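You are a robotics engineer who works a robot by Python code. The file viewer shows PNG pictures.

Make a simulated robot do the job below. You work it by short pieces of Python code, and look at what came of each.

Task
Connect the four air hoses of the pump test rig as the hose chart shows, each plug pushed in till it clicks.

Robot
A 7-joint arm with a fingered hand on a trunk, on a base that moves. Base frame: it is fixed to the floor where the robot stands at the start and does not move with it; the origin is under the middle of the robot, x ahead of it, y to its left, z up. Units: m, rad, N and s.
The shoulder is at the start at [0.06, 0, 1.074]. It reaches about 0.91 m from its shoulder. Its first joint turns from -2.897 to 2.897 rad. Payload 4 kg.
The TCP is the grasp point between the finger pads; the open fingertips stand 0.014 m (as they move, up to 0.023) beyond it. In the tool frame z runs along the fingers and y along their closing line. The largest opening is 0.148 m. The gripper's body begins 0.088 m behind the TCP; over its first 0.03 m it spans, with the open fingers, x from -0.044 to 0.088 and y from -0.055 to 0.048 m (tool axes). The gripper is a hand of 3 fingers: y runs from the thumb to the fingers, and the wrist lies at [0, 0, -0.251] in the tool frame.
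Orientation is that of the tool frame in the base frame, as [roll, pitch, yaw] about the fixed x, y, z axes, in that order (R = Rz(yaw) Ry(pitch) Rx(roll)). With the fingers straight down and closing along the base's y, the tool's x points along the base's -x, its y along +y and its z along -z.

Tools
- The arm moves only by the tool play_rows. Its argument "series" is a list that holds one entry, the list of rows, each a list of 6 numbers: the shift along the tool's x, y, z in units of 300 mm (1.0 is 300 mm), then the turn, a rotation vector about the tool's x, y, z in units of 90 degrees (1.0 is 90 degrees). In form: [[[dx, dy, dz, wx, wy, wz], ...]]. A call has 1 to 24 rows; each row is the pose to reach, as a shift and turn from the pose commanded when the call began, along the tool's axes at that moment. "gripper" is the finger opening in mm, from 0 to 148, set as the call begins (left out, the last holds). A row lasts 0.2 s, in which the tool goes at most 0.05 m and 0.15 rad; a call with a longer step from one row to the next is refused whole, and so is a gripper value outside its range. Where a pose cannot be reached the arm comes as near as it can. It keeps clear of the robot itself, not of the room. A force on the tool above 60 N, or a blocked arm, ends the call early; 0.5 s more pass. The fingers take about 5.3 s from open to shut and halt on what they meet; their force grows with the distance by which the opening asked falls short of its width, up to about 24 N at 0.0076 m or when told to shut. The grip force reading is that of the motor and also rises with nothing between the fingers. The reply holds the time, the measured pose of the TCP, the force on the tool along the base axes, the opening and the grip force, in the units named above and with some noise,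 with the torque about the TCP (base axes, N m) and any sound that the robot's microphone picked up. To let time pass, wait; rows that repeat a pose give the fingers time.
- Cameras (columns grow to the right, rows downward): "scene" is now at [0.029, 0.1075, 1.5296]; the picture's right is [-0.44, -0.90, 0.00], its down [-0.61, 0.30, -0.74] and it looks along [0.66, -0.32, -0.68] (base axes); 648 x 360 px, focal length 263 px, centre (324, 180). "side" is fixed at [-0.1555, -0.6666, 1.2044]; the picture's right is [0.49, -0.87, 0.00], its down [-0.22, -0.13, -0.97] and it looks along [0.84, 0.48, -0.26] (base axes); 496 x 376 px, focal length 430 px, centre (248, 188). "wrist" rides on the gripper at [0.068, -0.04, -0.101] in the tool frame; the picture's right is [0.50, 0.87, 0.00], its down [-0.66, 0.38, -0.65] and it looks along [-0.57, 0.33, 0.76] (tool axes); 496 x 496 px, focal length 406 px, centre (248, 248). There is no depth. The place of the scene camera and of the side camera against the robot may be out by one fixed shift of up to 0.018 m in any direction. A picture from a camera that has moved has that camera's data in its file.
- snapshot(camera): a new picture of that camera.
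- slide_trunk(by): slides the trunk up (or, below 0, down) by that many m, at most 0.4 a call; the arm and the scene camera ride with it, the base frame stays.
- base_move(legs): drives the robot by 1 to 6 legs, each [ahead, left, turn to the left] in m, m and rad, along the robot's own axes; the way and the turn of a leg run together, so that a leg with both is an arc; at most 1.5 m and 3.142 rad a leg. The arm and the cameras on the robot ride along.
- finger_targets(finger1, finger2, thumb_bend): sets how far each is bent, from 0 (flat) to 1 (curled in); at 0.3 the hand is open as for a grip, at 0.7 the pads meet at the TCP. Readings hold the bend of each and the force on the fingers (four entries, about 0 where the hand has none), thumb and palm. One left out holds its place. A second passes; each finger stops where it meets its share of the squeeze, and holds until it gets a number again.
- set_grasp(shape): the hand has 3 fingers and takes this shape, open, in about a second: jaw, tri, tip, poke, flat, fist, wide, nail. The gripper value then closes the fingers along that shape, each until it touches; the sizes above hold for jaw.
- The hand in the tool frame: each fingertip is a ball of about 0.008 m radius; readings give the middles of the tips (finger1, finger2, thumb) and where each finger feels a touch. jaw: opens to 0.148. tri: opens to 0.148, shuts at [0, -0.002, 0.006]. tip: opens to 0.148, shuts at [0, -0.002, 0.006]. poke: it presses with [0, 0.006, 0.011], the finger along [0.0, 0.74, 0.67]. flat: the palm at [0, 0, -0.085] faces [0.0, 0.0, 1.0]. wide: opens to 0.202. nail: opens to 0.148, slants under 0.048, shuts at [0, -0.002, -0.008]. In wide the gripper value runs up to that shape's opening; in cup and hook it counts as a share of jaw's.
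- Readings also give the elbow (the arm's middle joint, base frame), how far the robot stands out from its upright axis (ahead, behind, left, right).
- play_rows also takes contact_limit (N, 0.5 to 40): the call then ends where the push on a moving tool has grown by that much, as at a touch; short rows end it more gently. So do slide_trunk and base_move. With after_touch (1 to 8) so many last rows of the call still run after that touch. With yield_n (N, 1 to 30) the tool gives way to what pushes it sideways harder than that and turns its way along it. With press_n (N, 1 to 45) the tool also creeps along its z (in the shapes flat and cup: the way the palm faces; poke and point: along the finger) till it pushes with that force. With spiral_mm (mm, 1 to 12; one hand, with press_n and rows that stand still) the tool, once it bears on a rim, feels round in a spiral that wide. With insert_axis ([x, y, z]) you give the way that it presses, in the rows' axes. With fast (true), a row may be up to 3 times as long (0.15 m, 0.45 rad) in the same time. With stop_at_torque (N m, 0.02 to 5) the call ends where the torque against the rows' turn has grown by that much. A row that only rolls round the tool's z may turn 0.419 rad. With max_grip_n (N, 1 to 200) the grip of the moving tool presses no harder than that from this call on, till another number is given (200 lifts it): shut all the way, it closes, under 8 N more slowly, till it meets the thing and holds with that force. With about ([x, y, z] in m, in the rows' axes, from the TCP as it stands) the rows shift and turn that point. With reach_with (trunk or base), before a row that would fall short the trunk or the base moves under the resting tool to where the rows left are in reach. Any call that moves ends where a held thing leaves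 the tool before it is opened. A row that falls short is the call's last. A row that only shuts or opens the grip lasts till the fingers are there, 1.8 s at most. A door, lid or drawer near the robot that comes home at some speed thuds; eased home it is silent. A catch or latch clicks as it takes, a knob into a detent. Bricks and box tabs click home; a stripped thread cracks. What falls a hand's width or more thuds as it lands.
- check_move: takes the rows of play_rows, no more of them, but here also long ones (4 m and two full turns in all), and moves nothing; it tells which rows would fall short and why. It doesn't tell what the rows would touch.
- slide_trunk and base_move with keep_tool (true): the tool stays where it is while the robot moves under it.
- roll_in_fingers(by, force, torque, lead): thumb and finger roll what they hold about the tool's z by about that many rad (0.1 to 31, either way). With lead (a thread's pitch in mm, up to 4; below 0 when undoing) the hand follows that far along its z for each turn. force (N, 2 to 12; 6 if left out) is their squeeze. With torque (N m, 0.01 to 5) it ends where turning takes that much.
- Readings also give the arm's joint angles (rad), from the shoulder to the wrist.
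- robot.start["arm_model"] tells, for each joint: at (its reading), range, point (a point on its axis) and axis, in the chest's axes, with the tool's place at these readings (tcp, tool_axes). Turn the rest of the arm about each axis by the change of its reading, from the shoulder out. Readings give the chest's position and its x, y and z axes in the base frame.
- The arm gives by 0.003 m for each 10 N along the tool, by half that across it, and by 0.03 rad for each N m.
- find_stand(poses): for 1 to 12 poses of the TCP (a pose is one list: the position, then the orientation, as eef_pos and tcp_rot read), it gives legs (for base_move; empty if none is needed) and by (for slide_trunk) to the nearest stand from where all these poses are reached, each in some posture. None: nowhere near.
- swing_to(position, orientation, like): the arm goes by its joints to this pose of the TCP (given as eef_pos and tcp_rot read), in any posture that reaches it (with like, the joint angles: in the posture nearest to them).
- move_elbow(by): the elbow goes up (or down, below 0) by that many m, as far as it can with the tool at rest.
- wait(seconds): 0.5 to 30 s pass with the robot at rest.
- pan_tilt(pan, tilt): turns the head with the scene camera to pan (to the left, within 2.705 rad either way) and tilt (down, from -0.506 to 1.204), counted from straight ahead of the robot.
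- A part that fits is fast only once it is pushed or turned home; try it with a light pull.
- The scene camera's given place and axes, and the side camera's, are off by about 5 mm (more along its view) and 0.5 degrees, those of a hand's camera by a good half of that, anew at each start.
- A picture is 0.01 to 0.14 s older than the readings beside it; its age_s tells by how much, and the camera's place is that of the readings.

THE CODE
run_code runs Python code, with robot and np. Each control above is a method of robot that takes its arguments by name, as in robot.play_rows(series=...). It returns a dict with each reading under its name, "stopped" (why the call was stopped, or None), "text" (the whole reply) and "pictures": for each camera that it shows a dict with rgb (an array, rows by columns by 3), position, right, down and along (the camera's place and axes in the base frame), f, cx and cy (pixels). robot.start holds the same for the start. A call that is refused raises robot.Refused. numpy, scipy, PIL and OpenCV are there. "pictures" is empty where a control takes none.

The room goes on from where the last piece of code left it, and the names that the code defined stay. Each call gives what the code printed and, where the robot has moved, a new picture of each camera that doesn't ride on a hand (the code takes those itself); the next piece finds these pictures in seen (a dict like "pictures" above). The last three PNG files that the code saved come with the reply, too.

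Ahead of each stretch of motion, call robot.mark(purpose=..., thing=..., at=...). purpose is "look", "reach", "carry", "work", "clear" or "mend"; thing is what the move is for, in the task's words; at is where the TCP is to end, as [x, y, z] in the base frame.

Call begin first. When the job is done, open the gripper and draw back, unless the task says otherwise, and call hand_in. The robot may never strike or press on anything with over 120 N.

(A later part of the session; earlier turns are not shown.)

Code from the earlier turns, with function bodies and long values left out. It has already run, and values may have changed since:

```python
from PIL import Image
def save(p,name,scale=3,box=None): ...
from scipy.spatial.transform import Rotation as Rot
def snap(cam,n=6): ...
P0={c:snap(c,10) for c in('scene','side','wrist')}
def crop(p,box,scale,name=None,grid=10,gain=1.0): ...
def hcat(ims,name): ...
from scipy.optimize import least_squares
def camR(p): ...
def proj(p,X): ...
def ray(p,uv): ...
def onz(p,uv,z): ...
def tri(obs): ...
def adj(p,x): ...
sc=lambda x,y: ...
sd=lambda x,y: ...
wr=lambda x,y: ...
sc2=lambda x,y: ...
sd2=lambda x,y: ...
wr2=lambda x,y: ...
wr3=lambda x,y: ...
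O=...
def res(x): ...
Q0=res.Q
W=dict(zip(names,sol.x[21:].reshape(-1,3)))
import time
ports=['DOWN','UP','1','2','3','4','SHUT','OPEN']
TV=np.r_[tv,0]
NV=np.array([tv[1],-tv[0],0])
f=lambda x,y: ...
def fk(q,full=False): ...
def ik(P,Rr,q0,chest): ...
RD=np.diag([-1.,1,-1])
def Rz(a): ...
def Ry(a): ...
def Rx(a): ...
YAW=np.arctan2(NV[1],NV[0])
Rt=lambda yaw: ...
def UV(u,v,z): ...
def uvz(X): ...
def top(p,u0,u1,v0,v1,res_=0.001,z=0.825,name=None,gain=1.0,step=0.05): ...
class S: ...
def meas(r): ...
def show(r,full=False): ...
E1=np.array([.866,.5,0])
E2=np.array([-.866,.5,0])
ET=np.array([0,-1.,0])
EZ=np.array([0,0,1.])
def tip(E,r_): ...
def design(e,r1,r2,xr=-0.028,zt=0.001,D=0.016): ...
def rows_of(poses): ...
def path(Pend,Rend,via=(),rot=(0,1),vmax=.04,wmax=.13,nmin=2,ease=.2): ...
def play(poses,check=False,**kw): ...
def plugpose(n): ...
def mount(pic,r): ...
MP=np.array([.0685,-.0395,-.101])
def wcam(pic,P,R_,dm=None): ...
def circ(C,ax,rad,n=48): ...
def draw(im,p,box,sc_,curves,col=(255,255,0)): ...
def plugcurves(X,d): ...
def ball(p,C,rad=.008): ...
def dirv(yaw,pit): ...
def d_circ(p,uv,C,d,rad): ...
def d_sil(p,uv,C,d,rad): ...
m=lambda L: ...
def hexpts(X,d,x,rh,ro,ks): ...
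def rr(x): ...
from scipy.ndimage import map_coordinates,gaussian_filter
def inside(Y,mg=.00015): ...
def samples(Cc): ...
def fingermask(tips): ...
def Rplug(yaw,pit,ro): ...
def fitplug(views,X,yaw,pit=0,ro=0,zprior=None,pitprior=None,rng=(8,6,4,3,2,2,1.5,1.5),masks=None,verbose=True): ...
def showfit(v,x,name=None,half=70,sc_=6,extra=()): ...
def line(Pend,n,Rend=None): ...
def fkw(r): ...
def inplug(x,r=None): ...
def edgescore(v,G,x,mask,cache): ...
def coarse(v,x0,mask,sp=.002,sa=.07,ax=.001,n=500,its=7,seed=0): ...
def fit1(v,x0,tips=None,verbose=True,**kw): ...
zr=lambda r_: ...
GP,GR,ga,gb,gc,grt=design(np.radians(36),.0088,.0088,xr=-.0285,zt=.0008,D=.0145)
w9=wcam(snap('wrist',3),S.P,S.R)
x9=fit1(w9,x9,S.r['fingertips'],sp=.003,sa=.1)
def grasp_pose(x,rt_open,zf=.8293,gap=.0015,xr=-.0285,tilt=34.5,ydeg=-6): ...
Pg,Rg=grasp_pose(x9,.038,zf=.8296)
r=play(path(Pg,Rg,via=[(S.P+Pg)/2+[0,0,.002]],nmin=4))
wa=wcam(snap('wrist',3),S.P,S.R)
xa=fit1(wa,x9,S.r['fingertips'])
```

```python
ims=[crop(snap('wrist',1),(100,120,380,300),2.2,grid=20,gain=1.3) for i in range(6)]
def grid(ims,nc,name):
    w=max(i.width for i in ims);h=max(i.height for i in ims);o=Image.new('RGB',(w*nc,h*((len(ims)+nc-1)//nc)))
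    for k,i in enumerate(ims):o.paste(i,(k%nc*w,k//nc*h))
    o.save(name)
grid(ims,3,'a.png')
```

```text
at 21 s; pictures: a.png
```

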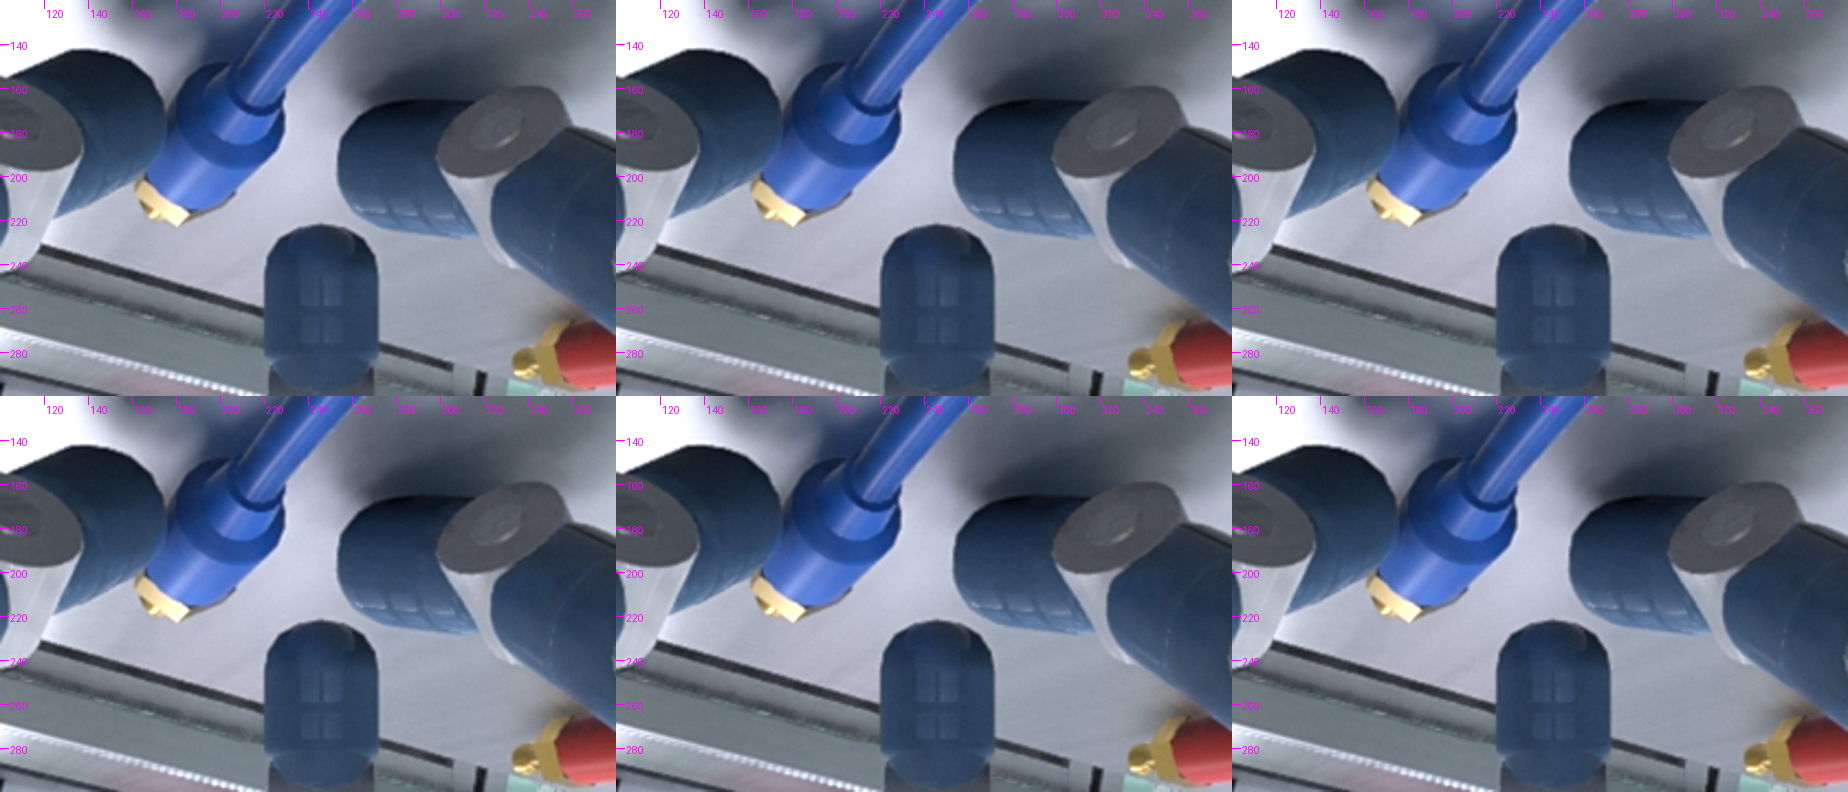

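```python
def wview(n=3,settle=1.0):
    time.sleep(settle);return wcam(snap('wrist',n),S.P,S.R)
def turn_about(C,rv):
    Q=Rot.from_rotvec(rv).as_matrix();return C+Q@(S.P-C),Q@S.R
Pn,Rn=turn_about(S.P+S.R@tip(E1,.0088),dirv(xa[3],0)*np.radians(2.8))
r=play(path(Pn+[0,0,.0004],Rn,nmin=2),max_grip_n=10)
r=robot.finger_targets(finger1=0.70,finger2=0.70,thumb_bend=0.68);show(r)
wa=wview();xi=xa.copy();xi[:3]-=.008*NV;xa=fit1(wa,xi,S.r['fingertips'],sp=.003,sa=.1);inplug(xa)
hcat([crop(wa,(60,60,420,400),2.6,grid=20,gain=1.3),showfit(wa,xa)],'a.png')
```

```text
t 21.6 uvz [0.6548 0.3903 0.8391] F(uvz) [0.2 0.3 1.5] M [0.0, -0.02, -0.01] stopped None ['touch: [[0.0108, -0.0027, 0.0139], -, -]', "joints allow a turn about the tool's z of: [6.109, -0.524]"]
   w 0.0219 gf 1.0 bend [0.69, 0.68, 0.54] ff [2.2, 0.1, 0.0, 0.1, 0.0, 0.1] tips [[0.01, 0.0021, 0.006], [-0.0101, 0.005, 0.0059], [-0.0009, -0.0334, 0.0042]] q [-0.113, 1.199, 0.36, 0.915, 0.337, 0.887, -2.777]
   err mm [ 0.4 -0.7  0.6] deg [ 0.08  0.23 -0.08]
t 23.0 uvz [0.6557 0.3883 0.8414] F(uvz) [ 2.4 -1.   8.3] M [-0.01, -0.25, -0.08] stopped None ['mean force: [0.92, -0.9, 4.61]', 'touch: [[0.0045, -0.0005, 0.0059], -, [0.0039, -0.0264, 0.0172]]']
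   w 0.0146 gf 4.5 bend [0.7, 0.69, 0.65] ff [0.9, 0.0, 0.0, 0.1, 7.9, 0.1] tips [[0.0062, 0.0046, 0.0069], [-0.0076, 0.0041, 0.0065], [-0.0001, -0.0245, 0.0089]] q [-0.112, 1.192, 0.36, 0.922, 0.337, 0.876, -2.779]
   err mm [ 1.2 -2.7  2.9] deg [ 0.17 -0.4  -0.33]
plug [0.6579 0.4179 0.826 ] yaw 93.54 pitch -0.06 roll -21.0 score 0.46
   f1 [-27.3  11.1   4.1] rho 11.9 elev 20.0
   f2 [-16.4   8.4  12.1] rho 14.8 elev 55.0
   th [-23.5 -18.4   1.6] rho 18.4 elev 5.0
at 23 s; pictures: scene, side, a.png
```

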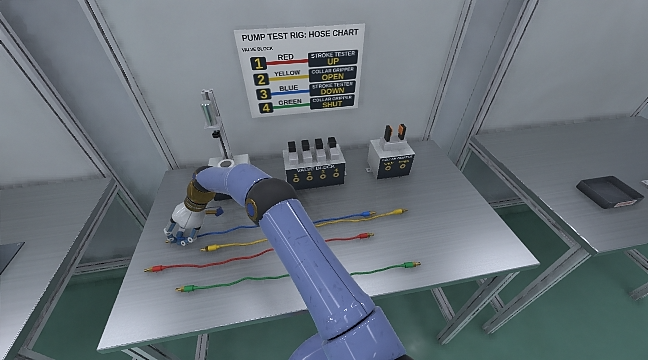

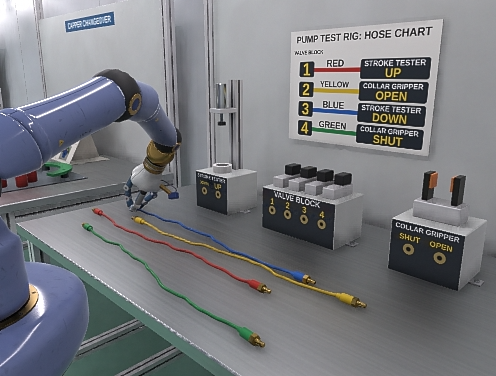

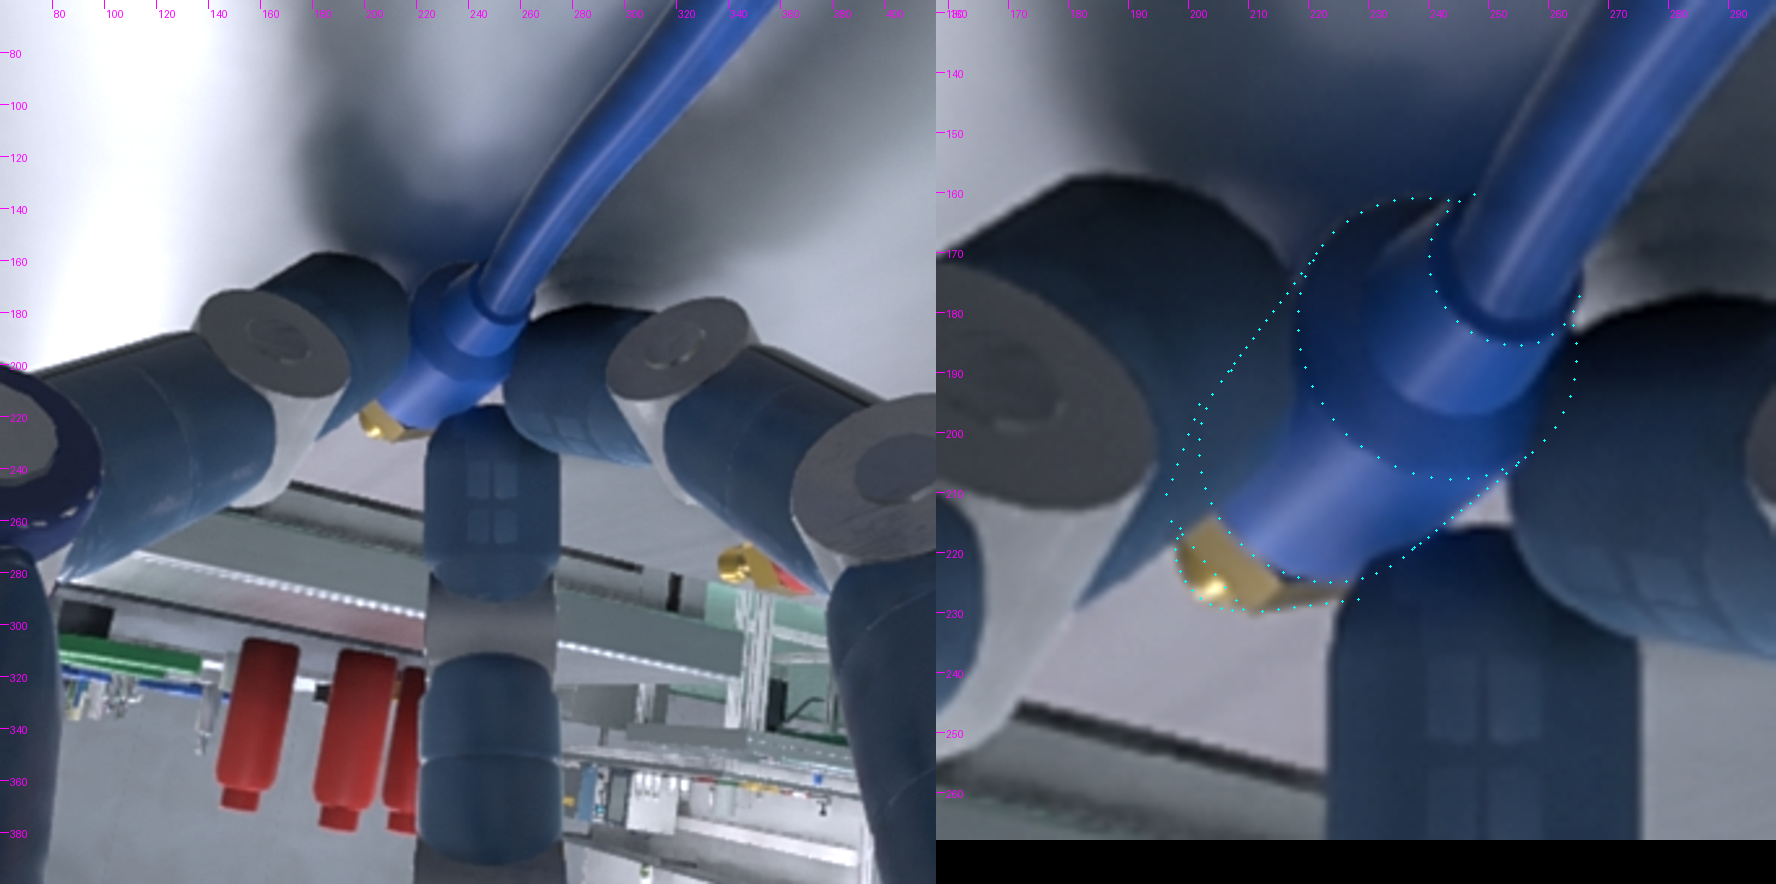

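```python
def held(x):
    """plug pose in the tool frame"""
    return S.R.T@(x[:3]-S.P),S.R.T@Rplug(*x[3:])
def fromheld(h,P=None,R_=None):
    P=S.P if P is None else P;R_=S.R if R_ is None else R_
    y,p,ro=Rot.from_matrix(R_@h[1]).as_euler('ZYX');return np.r_[P+R_@h[0],y,-p,ro]
H=held(xa)
robot.mark(purpose='carry',thing='blue hose, left plug',at=(W['DOWN']-.06*NV+[0,0,.01]).tolist())
r=play(path(S.P+[0,0,.02],S.R,vmax=.007))
wa=wview();xa=fit1(wa,fromheld(H),S.r['fingertips'],sp=.003,sa=.12);inplug(xa)
hcat([crop(wa,(60,60,420,400),2.6,grid=20,gain=1.3),showfit(wa,xa)],'a.png')
```

```text
t 24.8 uvz [0.655  0.3911 0.8583] F(uvz) [ 0.3 -0.4  0. ] M [0.03, 0.01, 0.02] stopped None ['touch: [[0.0096, 0.0015, 0.0077], [-0.0077, 0.0001, 0.0152], [0.0011, -0.012, 0.0098]]', "joints allow a turn about the tool's z of: [5.934, -0.524]"]
   w 0.0111 gf 9.4 bend [0.68, 0.7, 0.67] ff [5.0, 3.9, 0.0, 0.1, 9.0, 0.0] tips [[0.0083, 0.0079, 0.0066], [-0.0064, 0.005, 0.0058], [-0.0001, -0.017, 0.0071]] q [-0.113, 1.168, 0.36, 0.915, 0.332, 0.911, -2.754]
   err mm [ 0.6  0.  -0.2] deg [ 0.06  0.09 -0.23]
plug [0.6587 0.4171 0.8444] yaw 89.44 pitch -3.01 roll -16.7 score 0.67
   f1 [-29.3  13.3   3.7] rho 13.8 elev 15.0
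   f2 [-18.2   8.9  12.8] rho 15.6 elev 55.0
   th [-22.6 -12.    4.6] rho 12.9 elev 21.0
at 25 s; pictures: scene, side, a.png
```

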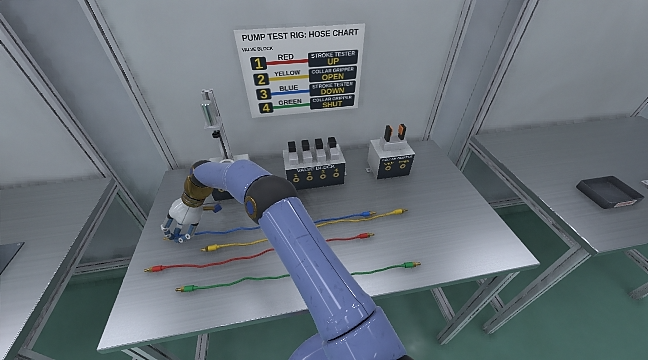

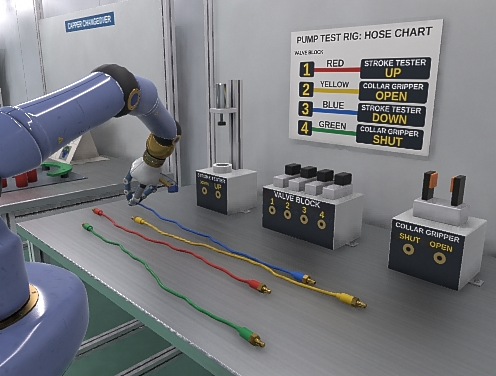

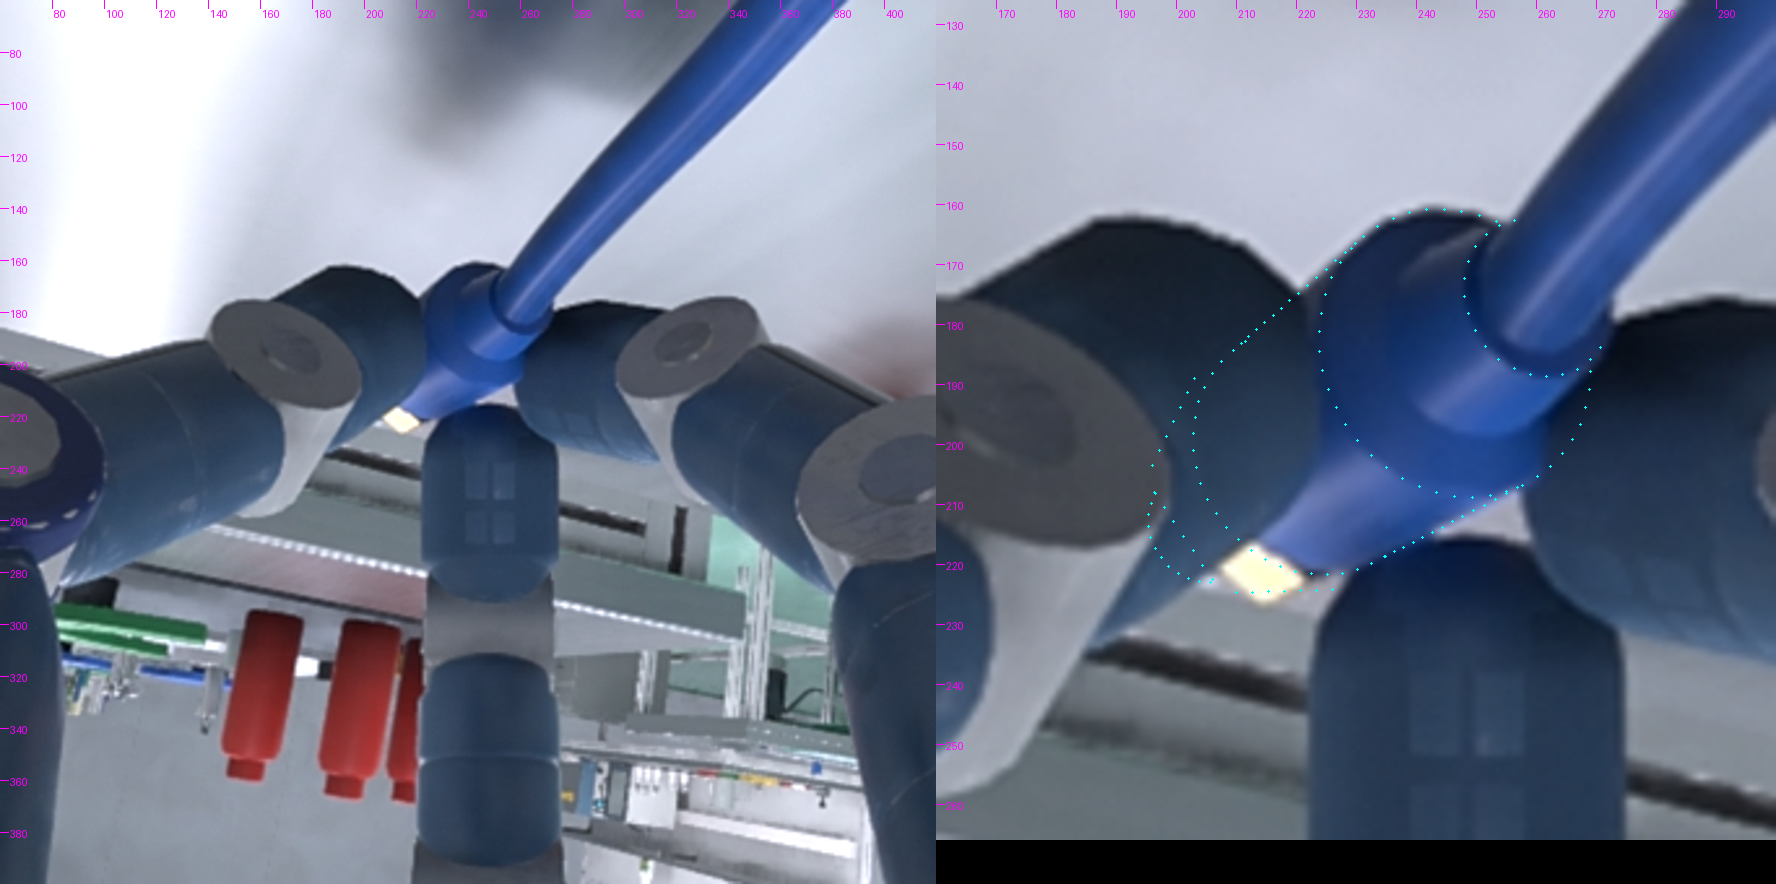

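```python
def tool_for(h,X,d,Rnear):
    """tool pose that puts the held plug's front at X along d, nearest to the orientation Rnear"""
    a=Rnear@h[1][:,0];ax=np.cross(a,d);sn=np.linalg.norm(ax)
    R_=Rot.from_rotvec(ax/max(sn,1e-9)*np.arctan2(sn,a@d)).as_matrix()@Rnear
    return X-R_@h[0],R_
H=held(xa)
PORT={n:UV(.8175,W[n]@TV,.8732) for n in ports}
Pn,Rn=tool_for(H,PORT['DOWN']-.048*NV+[0,0,-.010],NV,Rz(YAW-xa[3])@S.R)
pp=path(Pn,Rn,via=[UV(.70,.28,.885)],vmax=.02,wmax=.11);print(len(pp))
print(robot.check_move(series=[rows_of(pp)])['text'])
r=play(pp)
wa=wview();xa=fit1(wa,fromheld(H),S.r['fingertips'],sp=.002,sa=.1);inplug(xa)
im=crop(wa,(60,60,420,400),2.6,grid=20,gain=1.3);draw(im,wa,np.array([60,60]),2.6,[circ(PORT['DOWN'],NV,.0105)])
hcat([im,showfit(wa,xa)],'a.png')
```

```text
19
every row is in reach
fingertips at the last pose, as now bent (base frame): [[0.787, 0.071, 0.866], [0.797, 0.064, 0.875], [0.786, 0.045, 0.867]]
t 29.0 uvz [0.7433 0.2654 0.8761] F(uvz) [-0.3  0.   0. ] M [0.0, 0.0, 0.01] stopped None ['touch: [[0.0096, 0.0026, 0.0082], [-0.008, 0.0005, 0.015], [0.001, -0.0124, 0.009]]', "joints allow a turn about the tool's z of: [4.712, -3.142]"]
   w 0.0111 gf 8.7 bend [0.67, 0.7, 0.67] ff [4.6, 4.1, 0.1, 0.0, 9.0, 0.1] tips [[0.0083, 0.0079, 0.0066], [-0.0064, 0.005, 0.0058], [-0.0001, -0.017, 0.0071]] q [-0.77, 0.988, -0.693, 1.463, 0.813, 0.283, -1.456]
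   err mm [ 0.7 -1.4  0.2] deg [ 0.01 -0.03  0.01]
plug [0.7652 0.2618 0.8639] yaw 0.65 pitch -1.52 roll -34.1 score 0.6
   f1 [-25.   14.6   2.3] rho 14.8 elev 9.0
   f2 [-14.1  10.1  11.7] rho 15.5 elev 49.0
   th [-18.5 -10.8   3.4] rho 11.4 elev 18.0
at 29 s; pictures: scene, side, a.png
```

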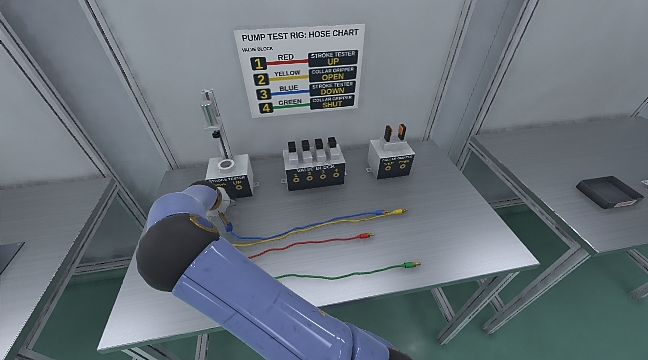

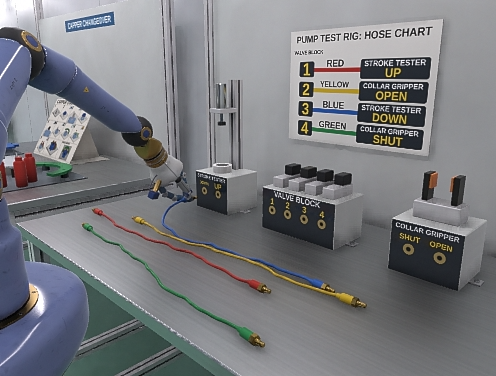

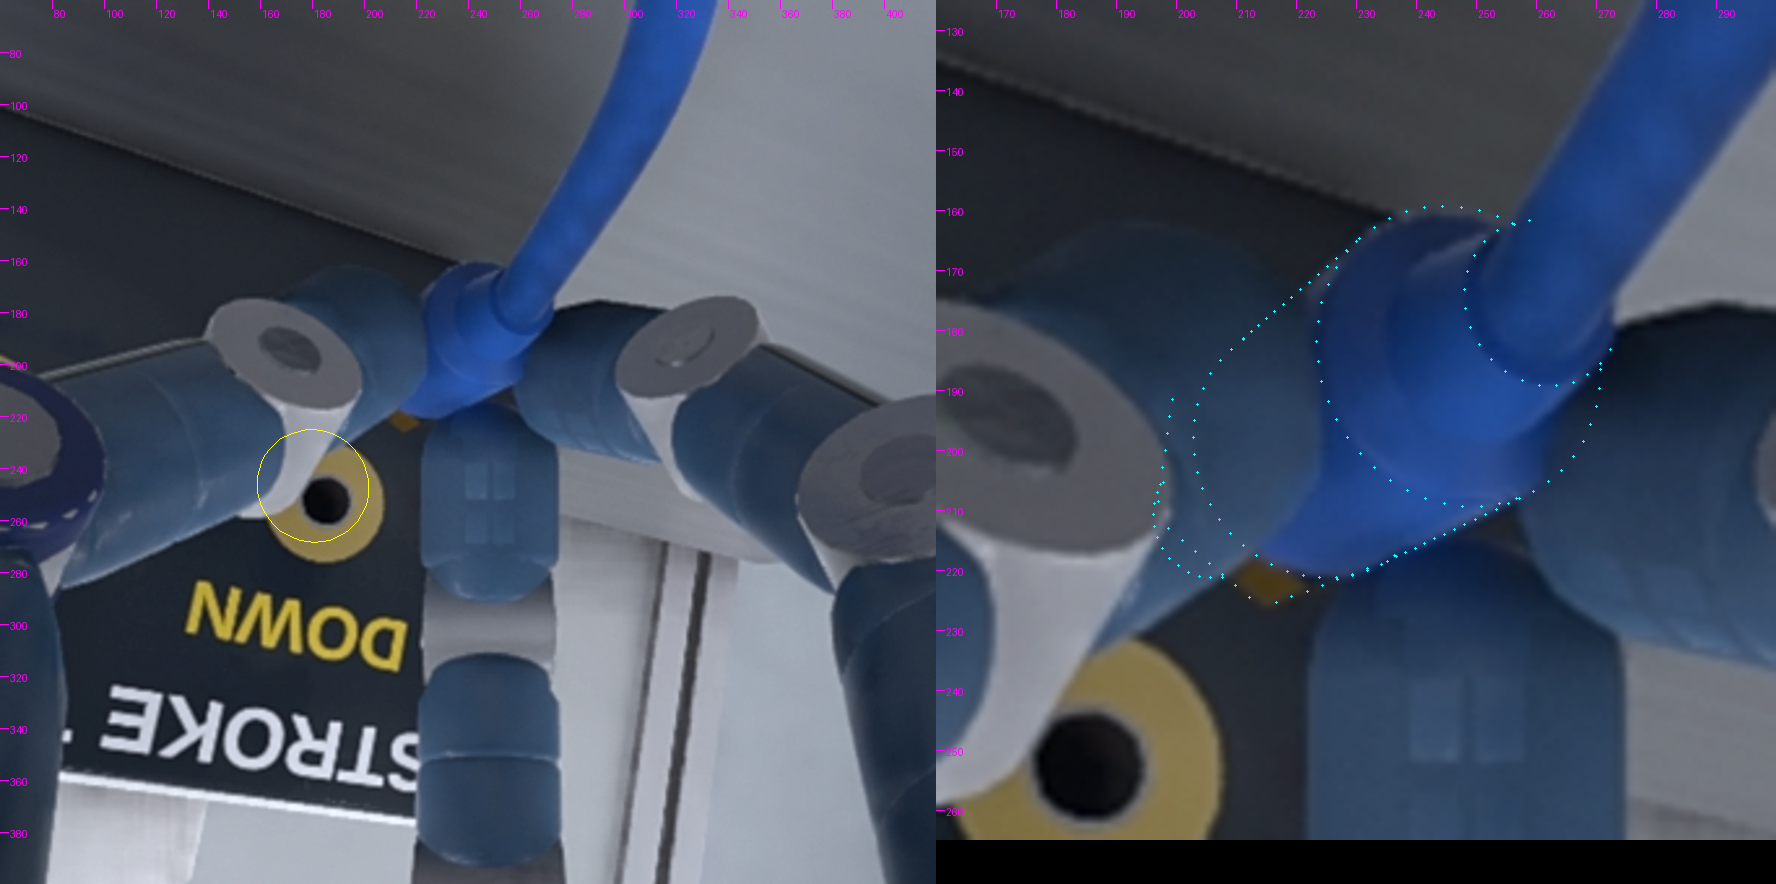

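```python
wD=wa;VD=(S.P.copy(),S.R.copy(),S.r)
crop(wa,(0,0,496,496),3,'a.png',grid=20,gain=1.5)
```

```text
at 29 s; pictures: a.png
```

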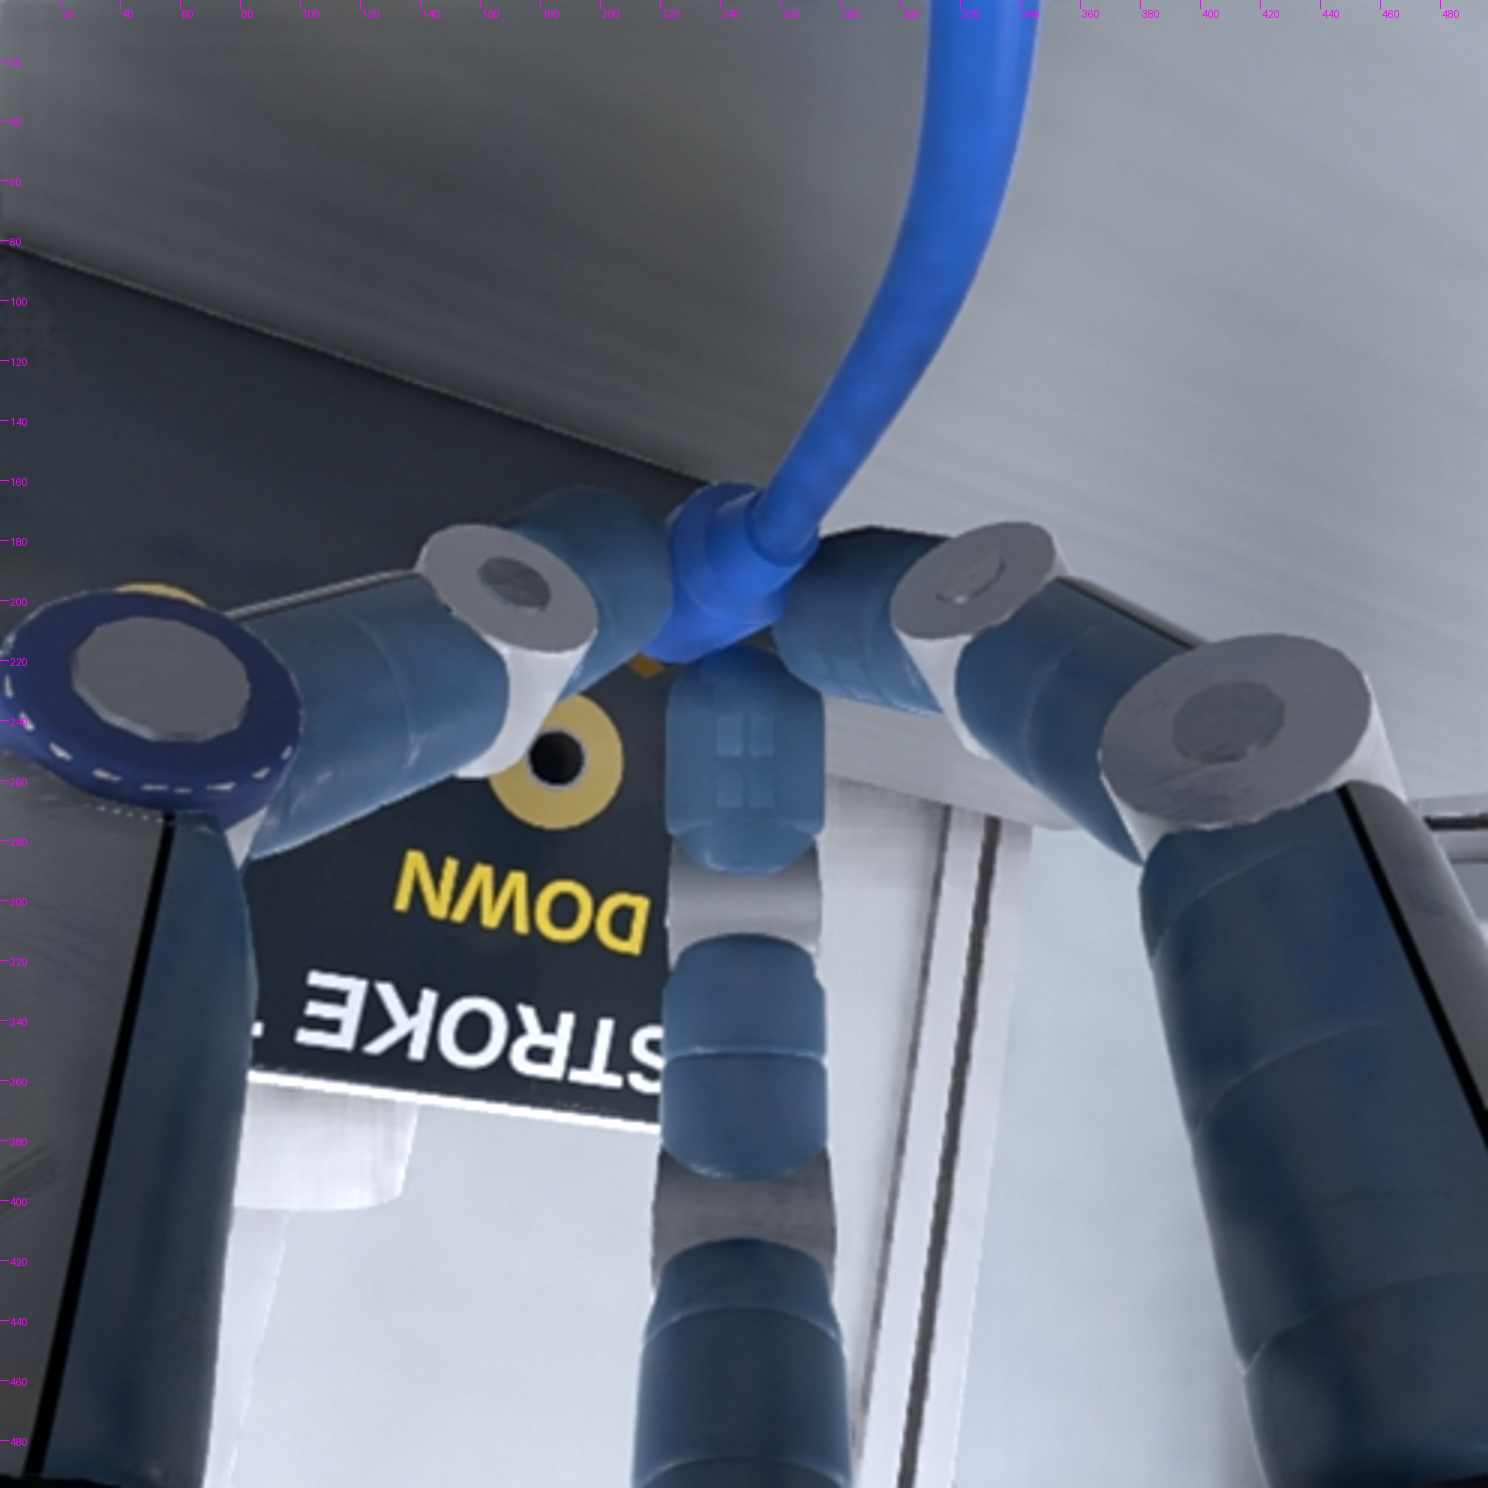

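```python
def onu(p,uv,u):
    d=ray(p,uv);return p['position']+d*(u-p['position']@NV)/(d@NV)
def fitring(v,C,u,r0=.0108,verbose=True,search=.006):
    I=v['rgbf'];Y=np.clip(((I[...,0]+I[...,1])/2-I[...,2])/(I.mean(2)+15),-.1,.45);G=I.mean(2)
    th=np.linspace(0,2*np.pi,90,endpoint=False);D=np.cos(th)[:,None]*TV+np.sin(th)[:,None]*EZ
    C=C+(u-C@NV)*NV
    def at(A,X): q=proj(v,X)-.5;return map_coordinates(A,[q[...,1],q[...,0]],order=1,mode='nearest')
    best=max(((at(Y,C+a*TV+b*EZ+D*.0095).mean()+at(Y,C+a*TV+b*EZ+D*.006).mean()-at(Y,C+a*TV+b*EZ+D*.0125).mean()-at(Y,C+a*TV+b*EZ+D*.003).mean(),a,b) for a in np.arange(-search,search+1e-6,.0007) for b in np.arange(-search,search+1e-6,.0007)))
    C=C+best[1]*TV+best[2]*EZ;rad=r0
    for it in range(3):
        rs=rad+np.arange(-.0022,.00221,.00005);E=[]
        for d in D:
            X_=C+rs[:,None]*d;y=at(Y,X_);g=at(I[...,0],X_)
            if y[:10].mean()>.25 and y[-10:].mean()<0.02 and g[-10:].mean()<.45*g[:10].mean() and at(I[...,2]-I[...,0],X_)[-10:].mean()<18:
                lv=(g[:10].mean()+g[-10:].mean())/2;j=np.where((g[:-1]>=lv)&(g[1:]<lv))[0]
                if len(j): E.append(X_[j[-1]])
        E=np.array(E);e=np.c_[E@TV,E[:,2]]
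        so=least_squares(lambda z:(np.linalg.norm(e-z[:2],axis=1)-z[2])*1000,[C@TV,C[2],rad],loss='cauchy',f_scale=.1,x_scale=.001)
        C=UV(u,*so.x[:2]);rad=so.x[2]
    if verbose: print('ring',uvz(C),'r',round(rad,5),'n',len(E),'mad',np.median(abs(so.fun)).round(3))
    return C,rad
for u in(.8175,.8155):
    C,rad=fitring(wD,PORT['DOWN'],u)
    print('hole',uvz(onu(wD,(555.5/3,758/3),u)),'bottom',[uvz(onu(wD,(a/3,b/3),u)) for a,b in((3,243),(700,480))],'top',[uvz(onu(wD,(a/3,b/3),u)) for a,b in((250,1070),(660,1124),(250,1080))],'UP low',uvz(onu(wD,(150/3,585/3),u)))
print('tri',uvz(tri([(wD,proj(wD,C)),(wcam(P0['wrist'],np.array([.2292,-.2287,1.1937]),RD),O['DOWN']['wrist'])])))
for n in('1','2','3','UP'): fitring(Q0['wrist'],PORT[n],.8175,search=.001)
for b in(0,1): print([uvz(onz(wD,(a/3,b/3),.8203)) for a,b in((3,243),(700,480))])
```

```text
ring [0.8175 0.2655 0.8756] r 0.01128 n 56 mad 0.048
hole [0.8175 0.2654 0.8755] bottom [array([0.8175, 0.172 , 0.8217]), array([0.8175, 0.2804, 0.8218])] top [array([0.8175, 0.2315, 0.9295]), array([0.8175, 0.2943, 0.9295]), array([0.8175, 0.2318, 0.9309])] UP low [0.8175 0.2022 0.8647]
ring [0.8155 0.2651 0.8759] r 0.01116 n 56 mad 0.047
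hole [0.8155 0.265  0.8759] bottom [array([0.8155, 0.1725, 0.8226]), array([0.8155, 0.2798, 0.8227])] top [array([0.8155, 0.2314, 0.9293]), array([0.8155, 0.2935, 0.9293]), array([0.8155, 0.2317, 0.9306])] UP low [0.8155 0.2024 0.8652]
tri [0.818  0.2652 0.8751]
ring [ 0.8175 -0.0022  0.8732] r 0.01109 n 24 mad 0.053
ring [ 0.8175 -0.052   0.8733] r 0.01129 n 31 mad 0.049
ring [ 0.8175 -0.1021  0.8733] r 0.01121 n 57 mad 0.028
ring [0.8175 0.2041 0.874 ] r 0.01252 n 11 mad 0.042
[array([0.8206, 0.1711, 0.8203]), array([0.8209, 0.2814, 0.8203])]
[array([0.8206, 0.1711, 0.8203]), array([0.8209, 0.2814, 0.8203])]
at 29 s; pictures: none, as the robot has not moved
```

```python
for n in ports: PORT[n]=UV(.8175,W[n]@TV+.0027,.8756)
xh=np.r_[UV(.7685,.2626,.8633),YAW+np.radians(.2),np.radians(-.5),np.radians(-34)];H=held(xh)
Pn,Rn=tool_for(H,PORT['DOWN']-.020*NV,NV,S.R)
r=play(path(Pn,Rn,via=[Pn-.012*NV],vmax=.008))
wa=wview();xa=fit1(wa,fromheld(H),S.r['fingertips'],sp=.001,sa=.04);inplug(xa)
im=crop(wa,(130,140,290,290),6,grid=20,gain=1.5);draw(im,wa,np.array([130,140]),6,[circ(PORT['DOWN'],NV,.01128),circ(PORT['DOWN'],NV,.0047)])
hcat([im,showfit(wa,fromheld(H))],'a.png')
sd_=snap('side',3);crop(sd_,(150,160,240,225),14,'b.png',gain=1.4)
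```

```text
t 30.5 uvz [0.772  0.2692 0.8877] F(uvz) [-0.1  0.4  0.1] M [0.01, -0.01, 0.03] stopped None ['touch: [[0.0097, 0.0019, 0.0072], [-0.0075, 0.0, 0.015], [0.0019, -0.0129, 0.0089]]', "joints allow a turn about the tool's z of: [4.712, -2.967]"]
   w 0.0111 gf 9.1 bend [0.67, 0.7, 0.67] ff [4.6, 4.2, 0.0, 0.0, 8.8, 0.0] tips [[0.0083, 0.0079, 0.0066], [-0.0064, 0.005, 0.0058], [-0.0001, -0.017, 0.0071]] q [-0.731, 1.042, -0.731, 1.326, 0.785, 0.367, -1.408]
   err mm [ 0.4 -0.6 -0.3] deg [-0.09  0.07  0.35]
plug [0.795  0.2649 0.8759] yaw 0.51 pitch -0.94 roll -32.4 score 0.62
   f1 [-25.7  14.4   2.6] rho 14.7 elev 10.0
   f2 [-14.9   9.9  11.9] rho 15.5 elev 50.0
   th [-19.3 -11.    3.7] rho 11.6 elev 19.0
at 30 s; pictures: scene, side, a.png, b.png
```

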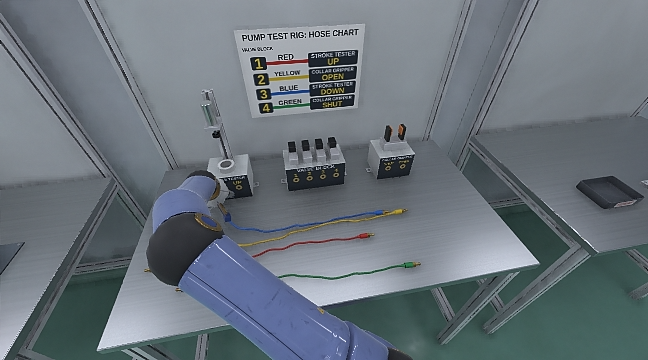

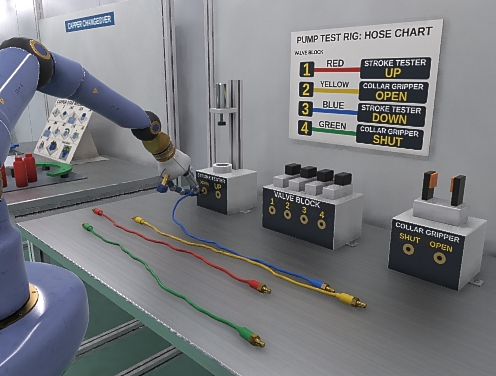

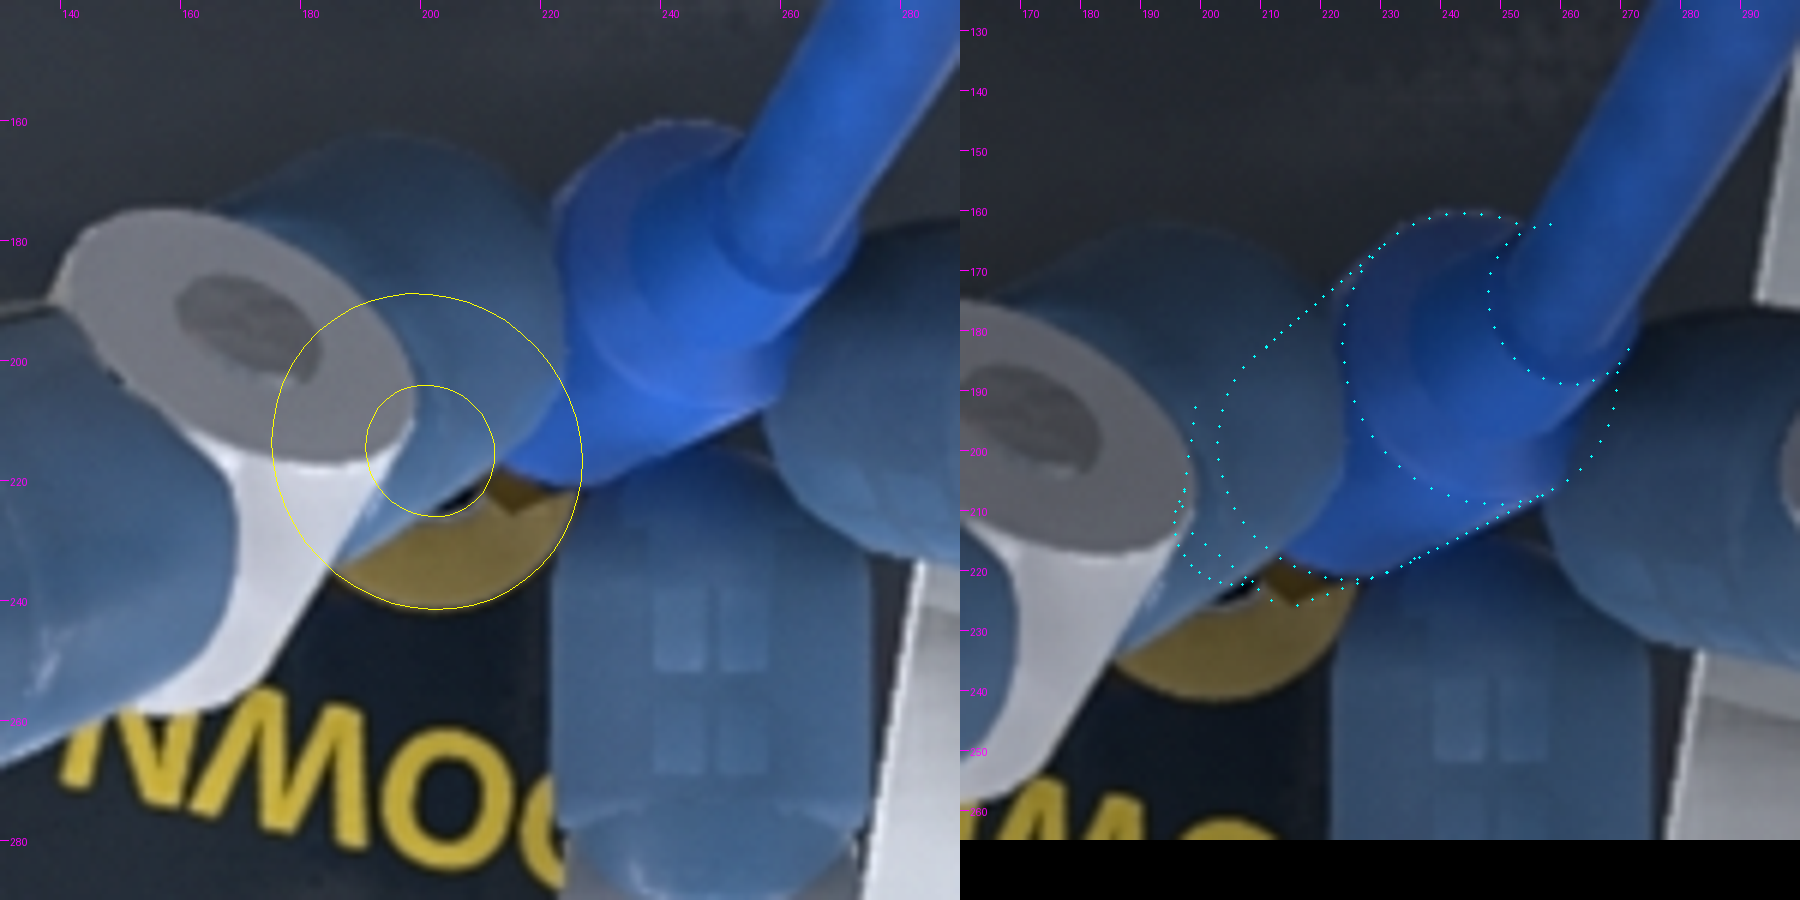

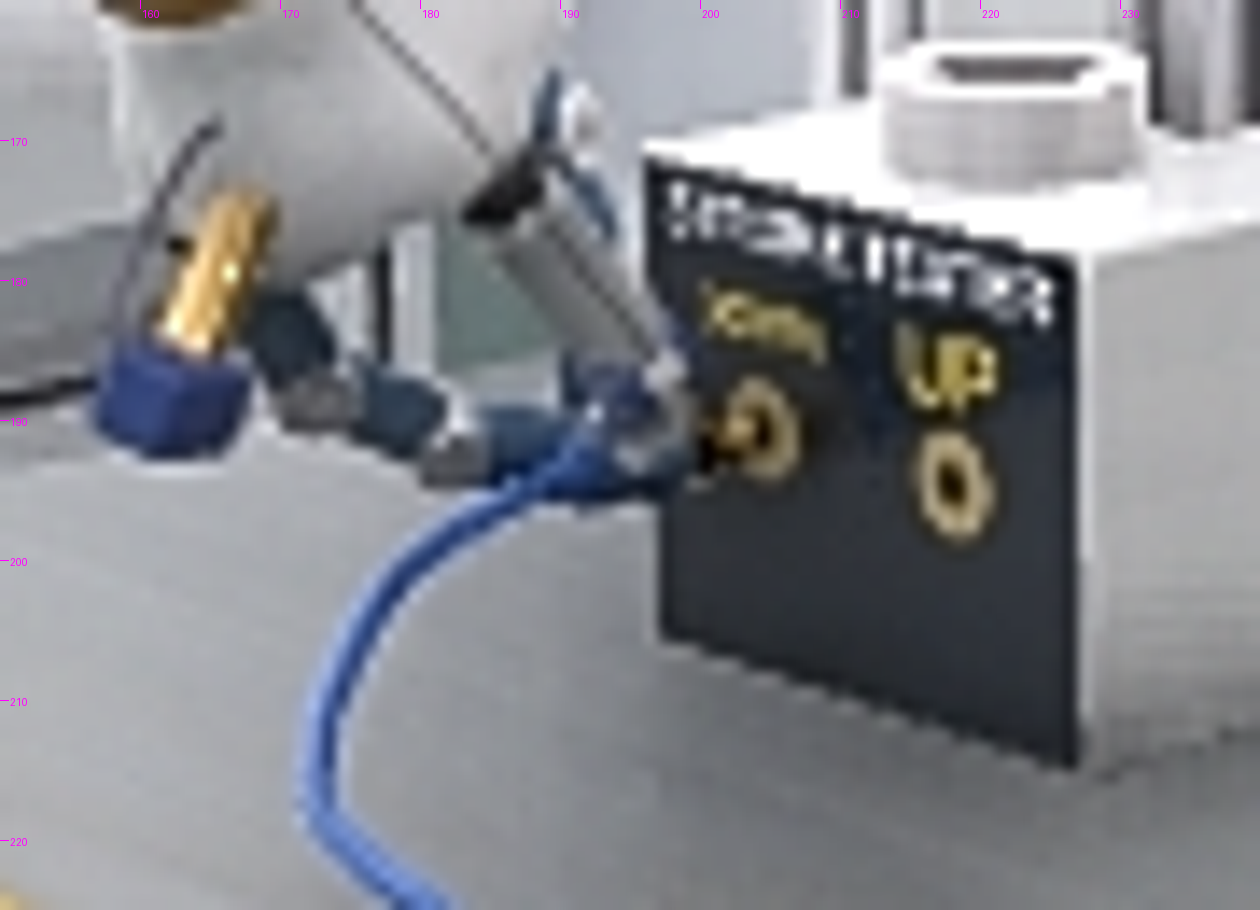

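```python
def look(port,name='a.png',x0=None,**kw):
    global wa,xa
    wa=wview();kw=dict(dict(sp=.0015,sa=.06),**kw);xa=fit1(wa,fromheld(H) if x0 is None else x0,S.r['fingertips'],**kw);inplug(xa)
    print('   tip-port mm',(uvz(xa[:3]+.016*dirv(*xa[3:5])-PORT[port])*1000).round(1))
    im=crop(wa,(130,140,310,300),5.5,grid=20,gain=1.5);draw(im,wa,np.array([130,140]),5.5,[circ(PORT[port],NV,.01128),circ(PORT[port],NV,.0047)])
    hcat([im,showfit(wa,xa)],name)
def fkrel(r,ref): return fk(r['joint angles'])[0]-fk(ref[2]['joint angles'])[0]+ref[0]
def guarded(Pend,n,**kw):
    ref=(S.P.copy(),S.R.copy(),S.r);r=play(line(Pend,n),**kw)
    Pm=fkrel(r,S.ref);print('   fk pose',uvz(Pm),'trunk',r['trunk travel left (down, up)'])
    if r['stopped']:
        d=Pend-ref[0];d/=np.linalg.norm(d);S.P=ref[0]+d*((Pm-ref[0])@d)
    return r
S.ref=(S.P.copy(),S.R.copy(),S.r)
Pin=tool_for(H,PORT['DOWN'],NV,S.R)[0]
robot.mark(purpose='work',thing='blue hose plug into stroke tester DOWN',at=Pin.tolist())
r=guarded(Pin,10,contact_limit=4)
look('DOWN')
```

```text
t 31.8 uvz [0.7835 0.2695 0.8865] F(uvz) [ 0.3  0.6 -1.7] M [0.01, 0.01, 0.0] stopped stopped in row 6: the held thing left the tool; the commanded pose is now the measured one ["joints allow a turn about the tool's z of: [4.538, -2.793]", 'stopped in row 6: the held thing left the tool; the commanded pose is now the measured one']
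   w 0.0001 gf 0.0 bend [0.7, 0.71, 0.68] ff [0.1, 0.1, 0.0, 0.0, 0.0, 0.0] tips [[0.0074, 0.0019, 0.0045], [-0.0077, 0.0012, 0.005], [-0.0001, -0.0096, 0.005]] q [-0.716, 1.072, -0.747, 1.272, 0.78, 0.396, -1.381]
   err mm [-8.1 -0.2 -1.5] deg [-0.05  0.01 -0.3 ]
   fk pose [0.7819 0.2699 0.8878] trunk [-0.509, 0.081]
plug [0.7245 0.24   0.8985] yaw 8.36 pitch -16.28 roll 34.4 score 0.1
   f1 [61.3 24.6 -1.1] rho 24.7 elev -3.0
   f2 [70.1 20.7 10.6] rho 23.3 elev 27.0
   th [64.7 11.8  2.4] rho 12.1 elev 12.0
   tip-port mm [-77.8 -23.3  18.4]
at 32 s; pictures: scene, side, a.png
```

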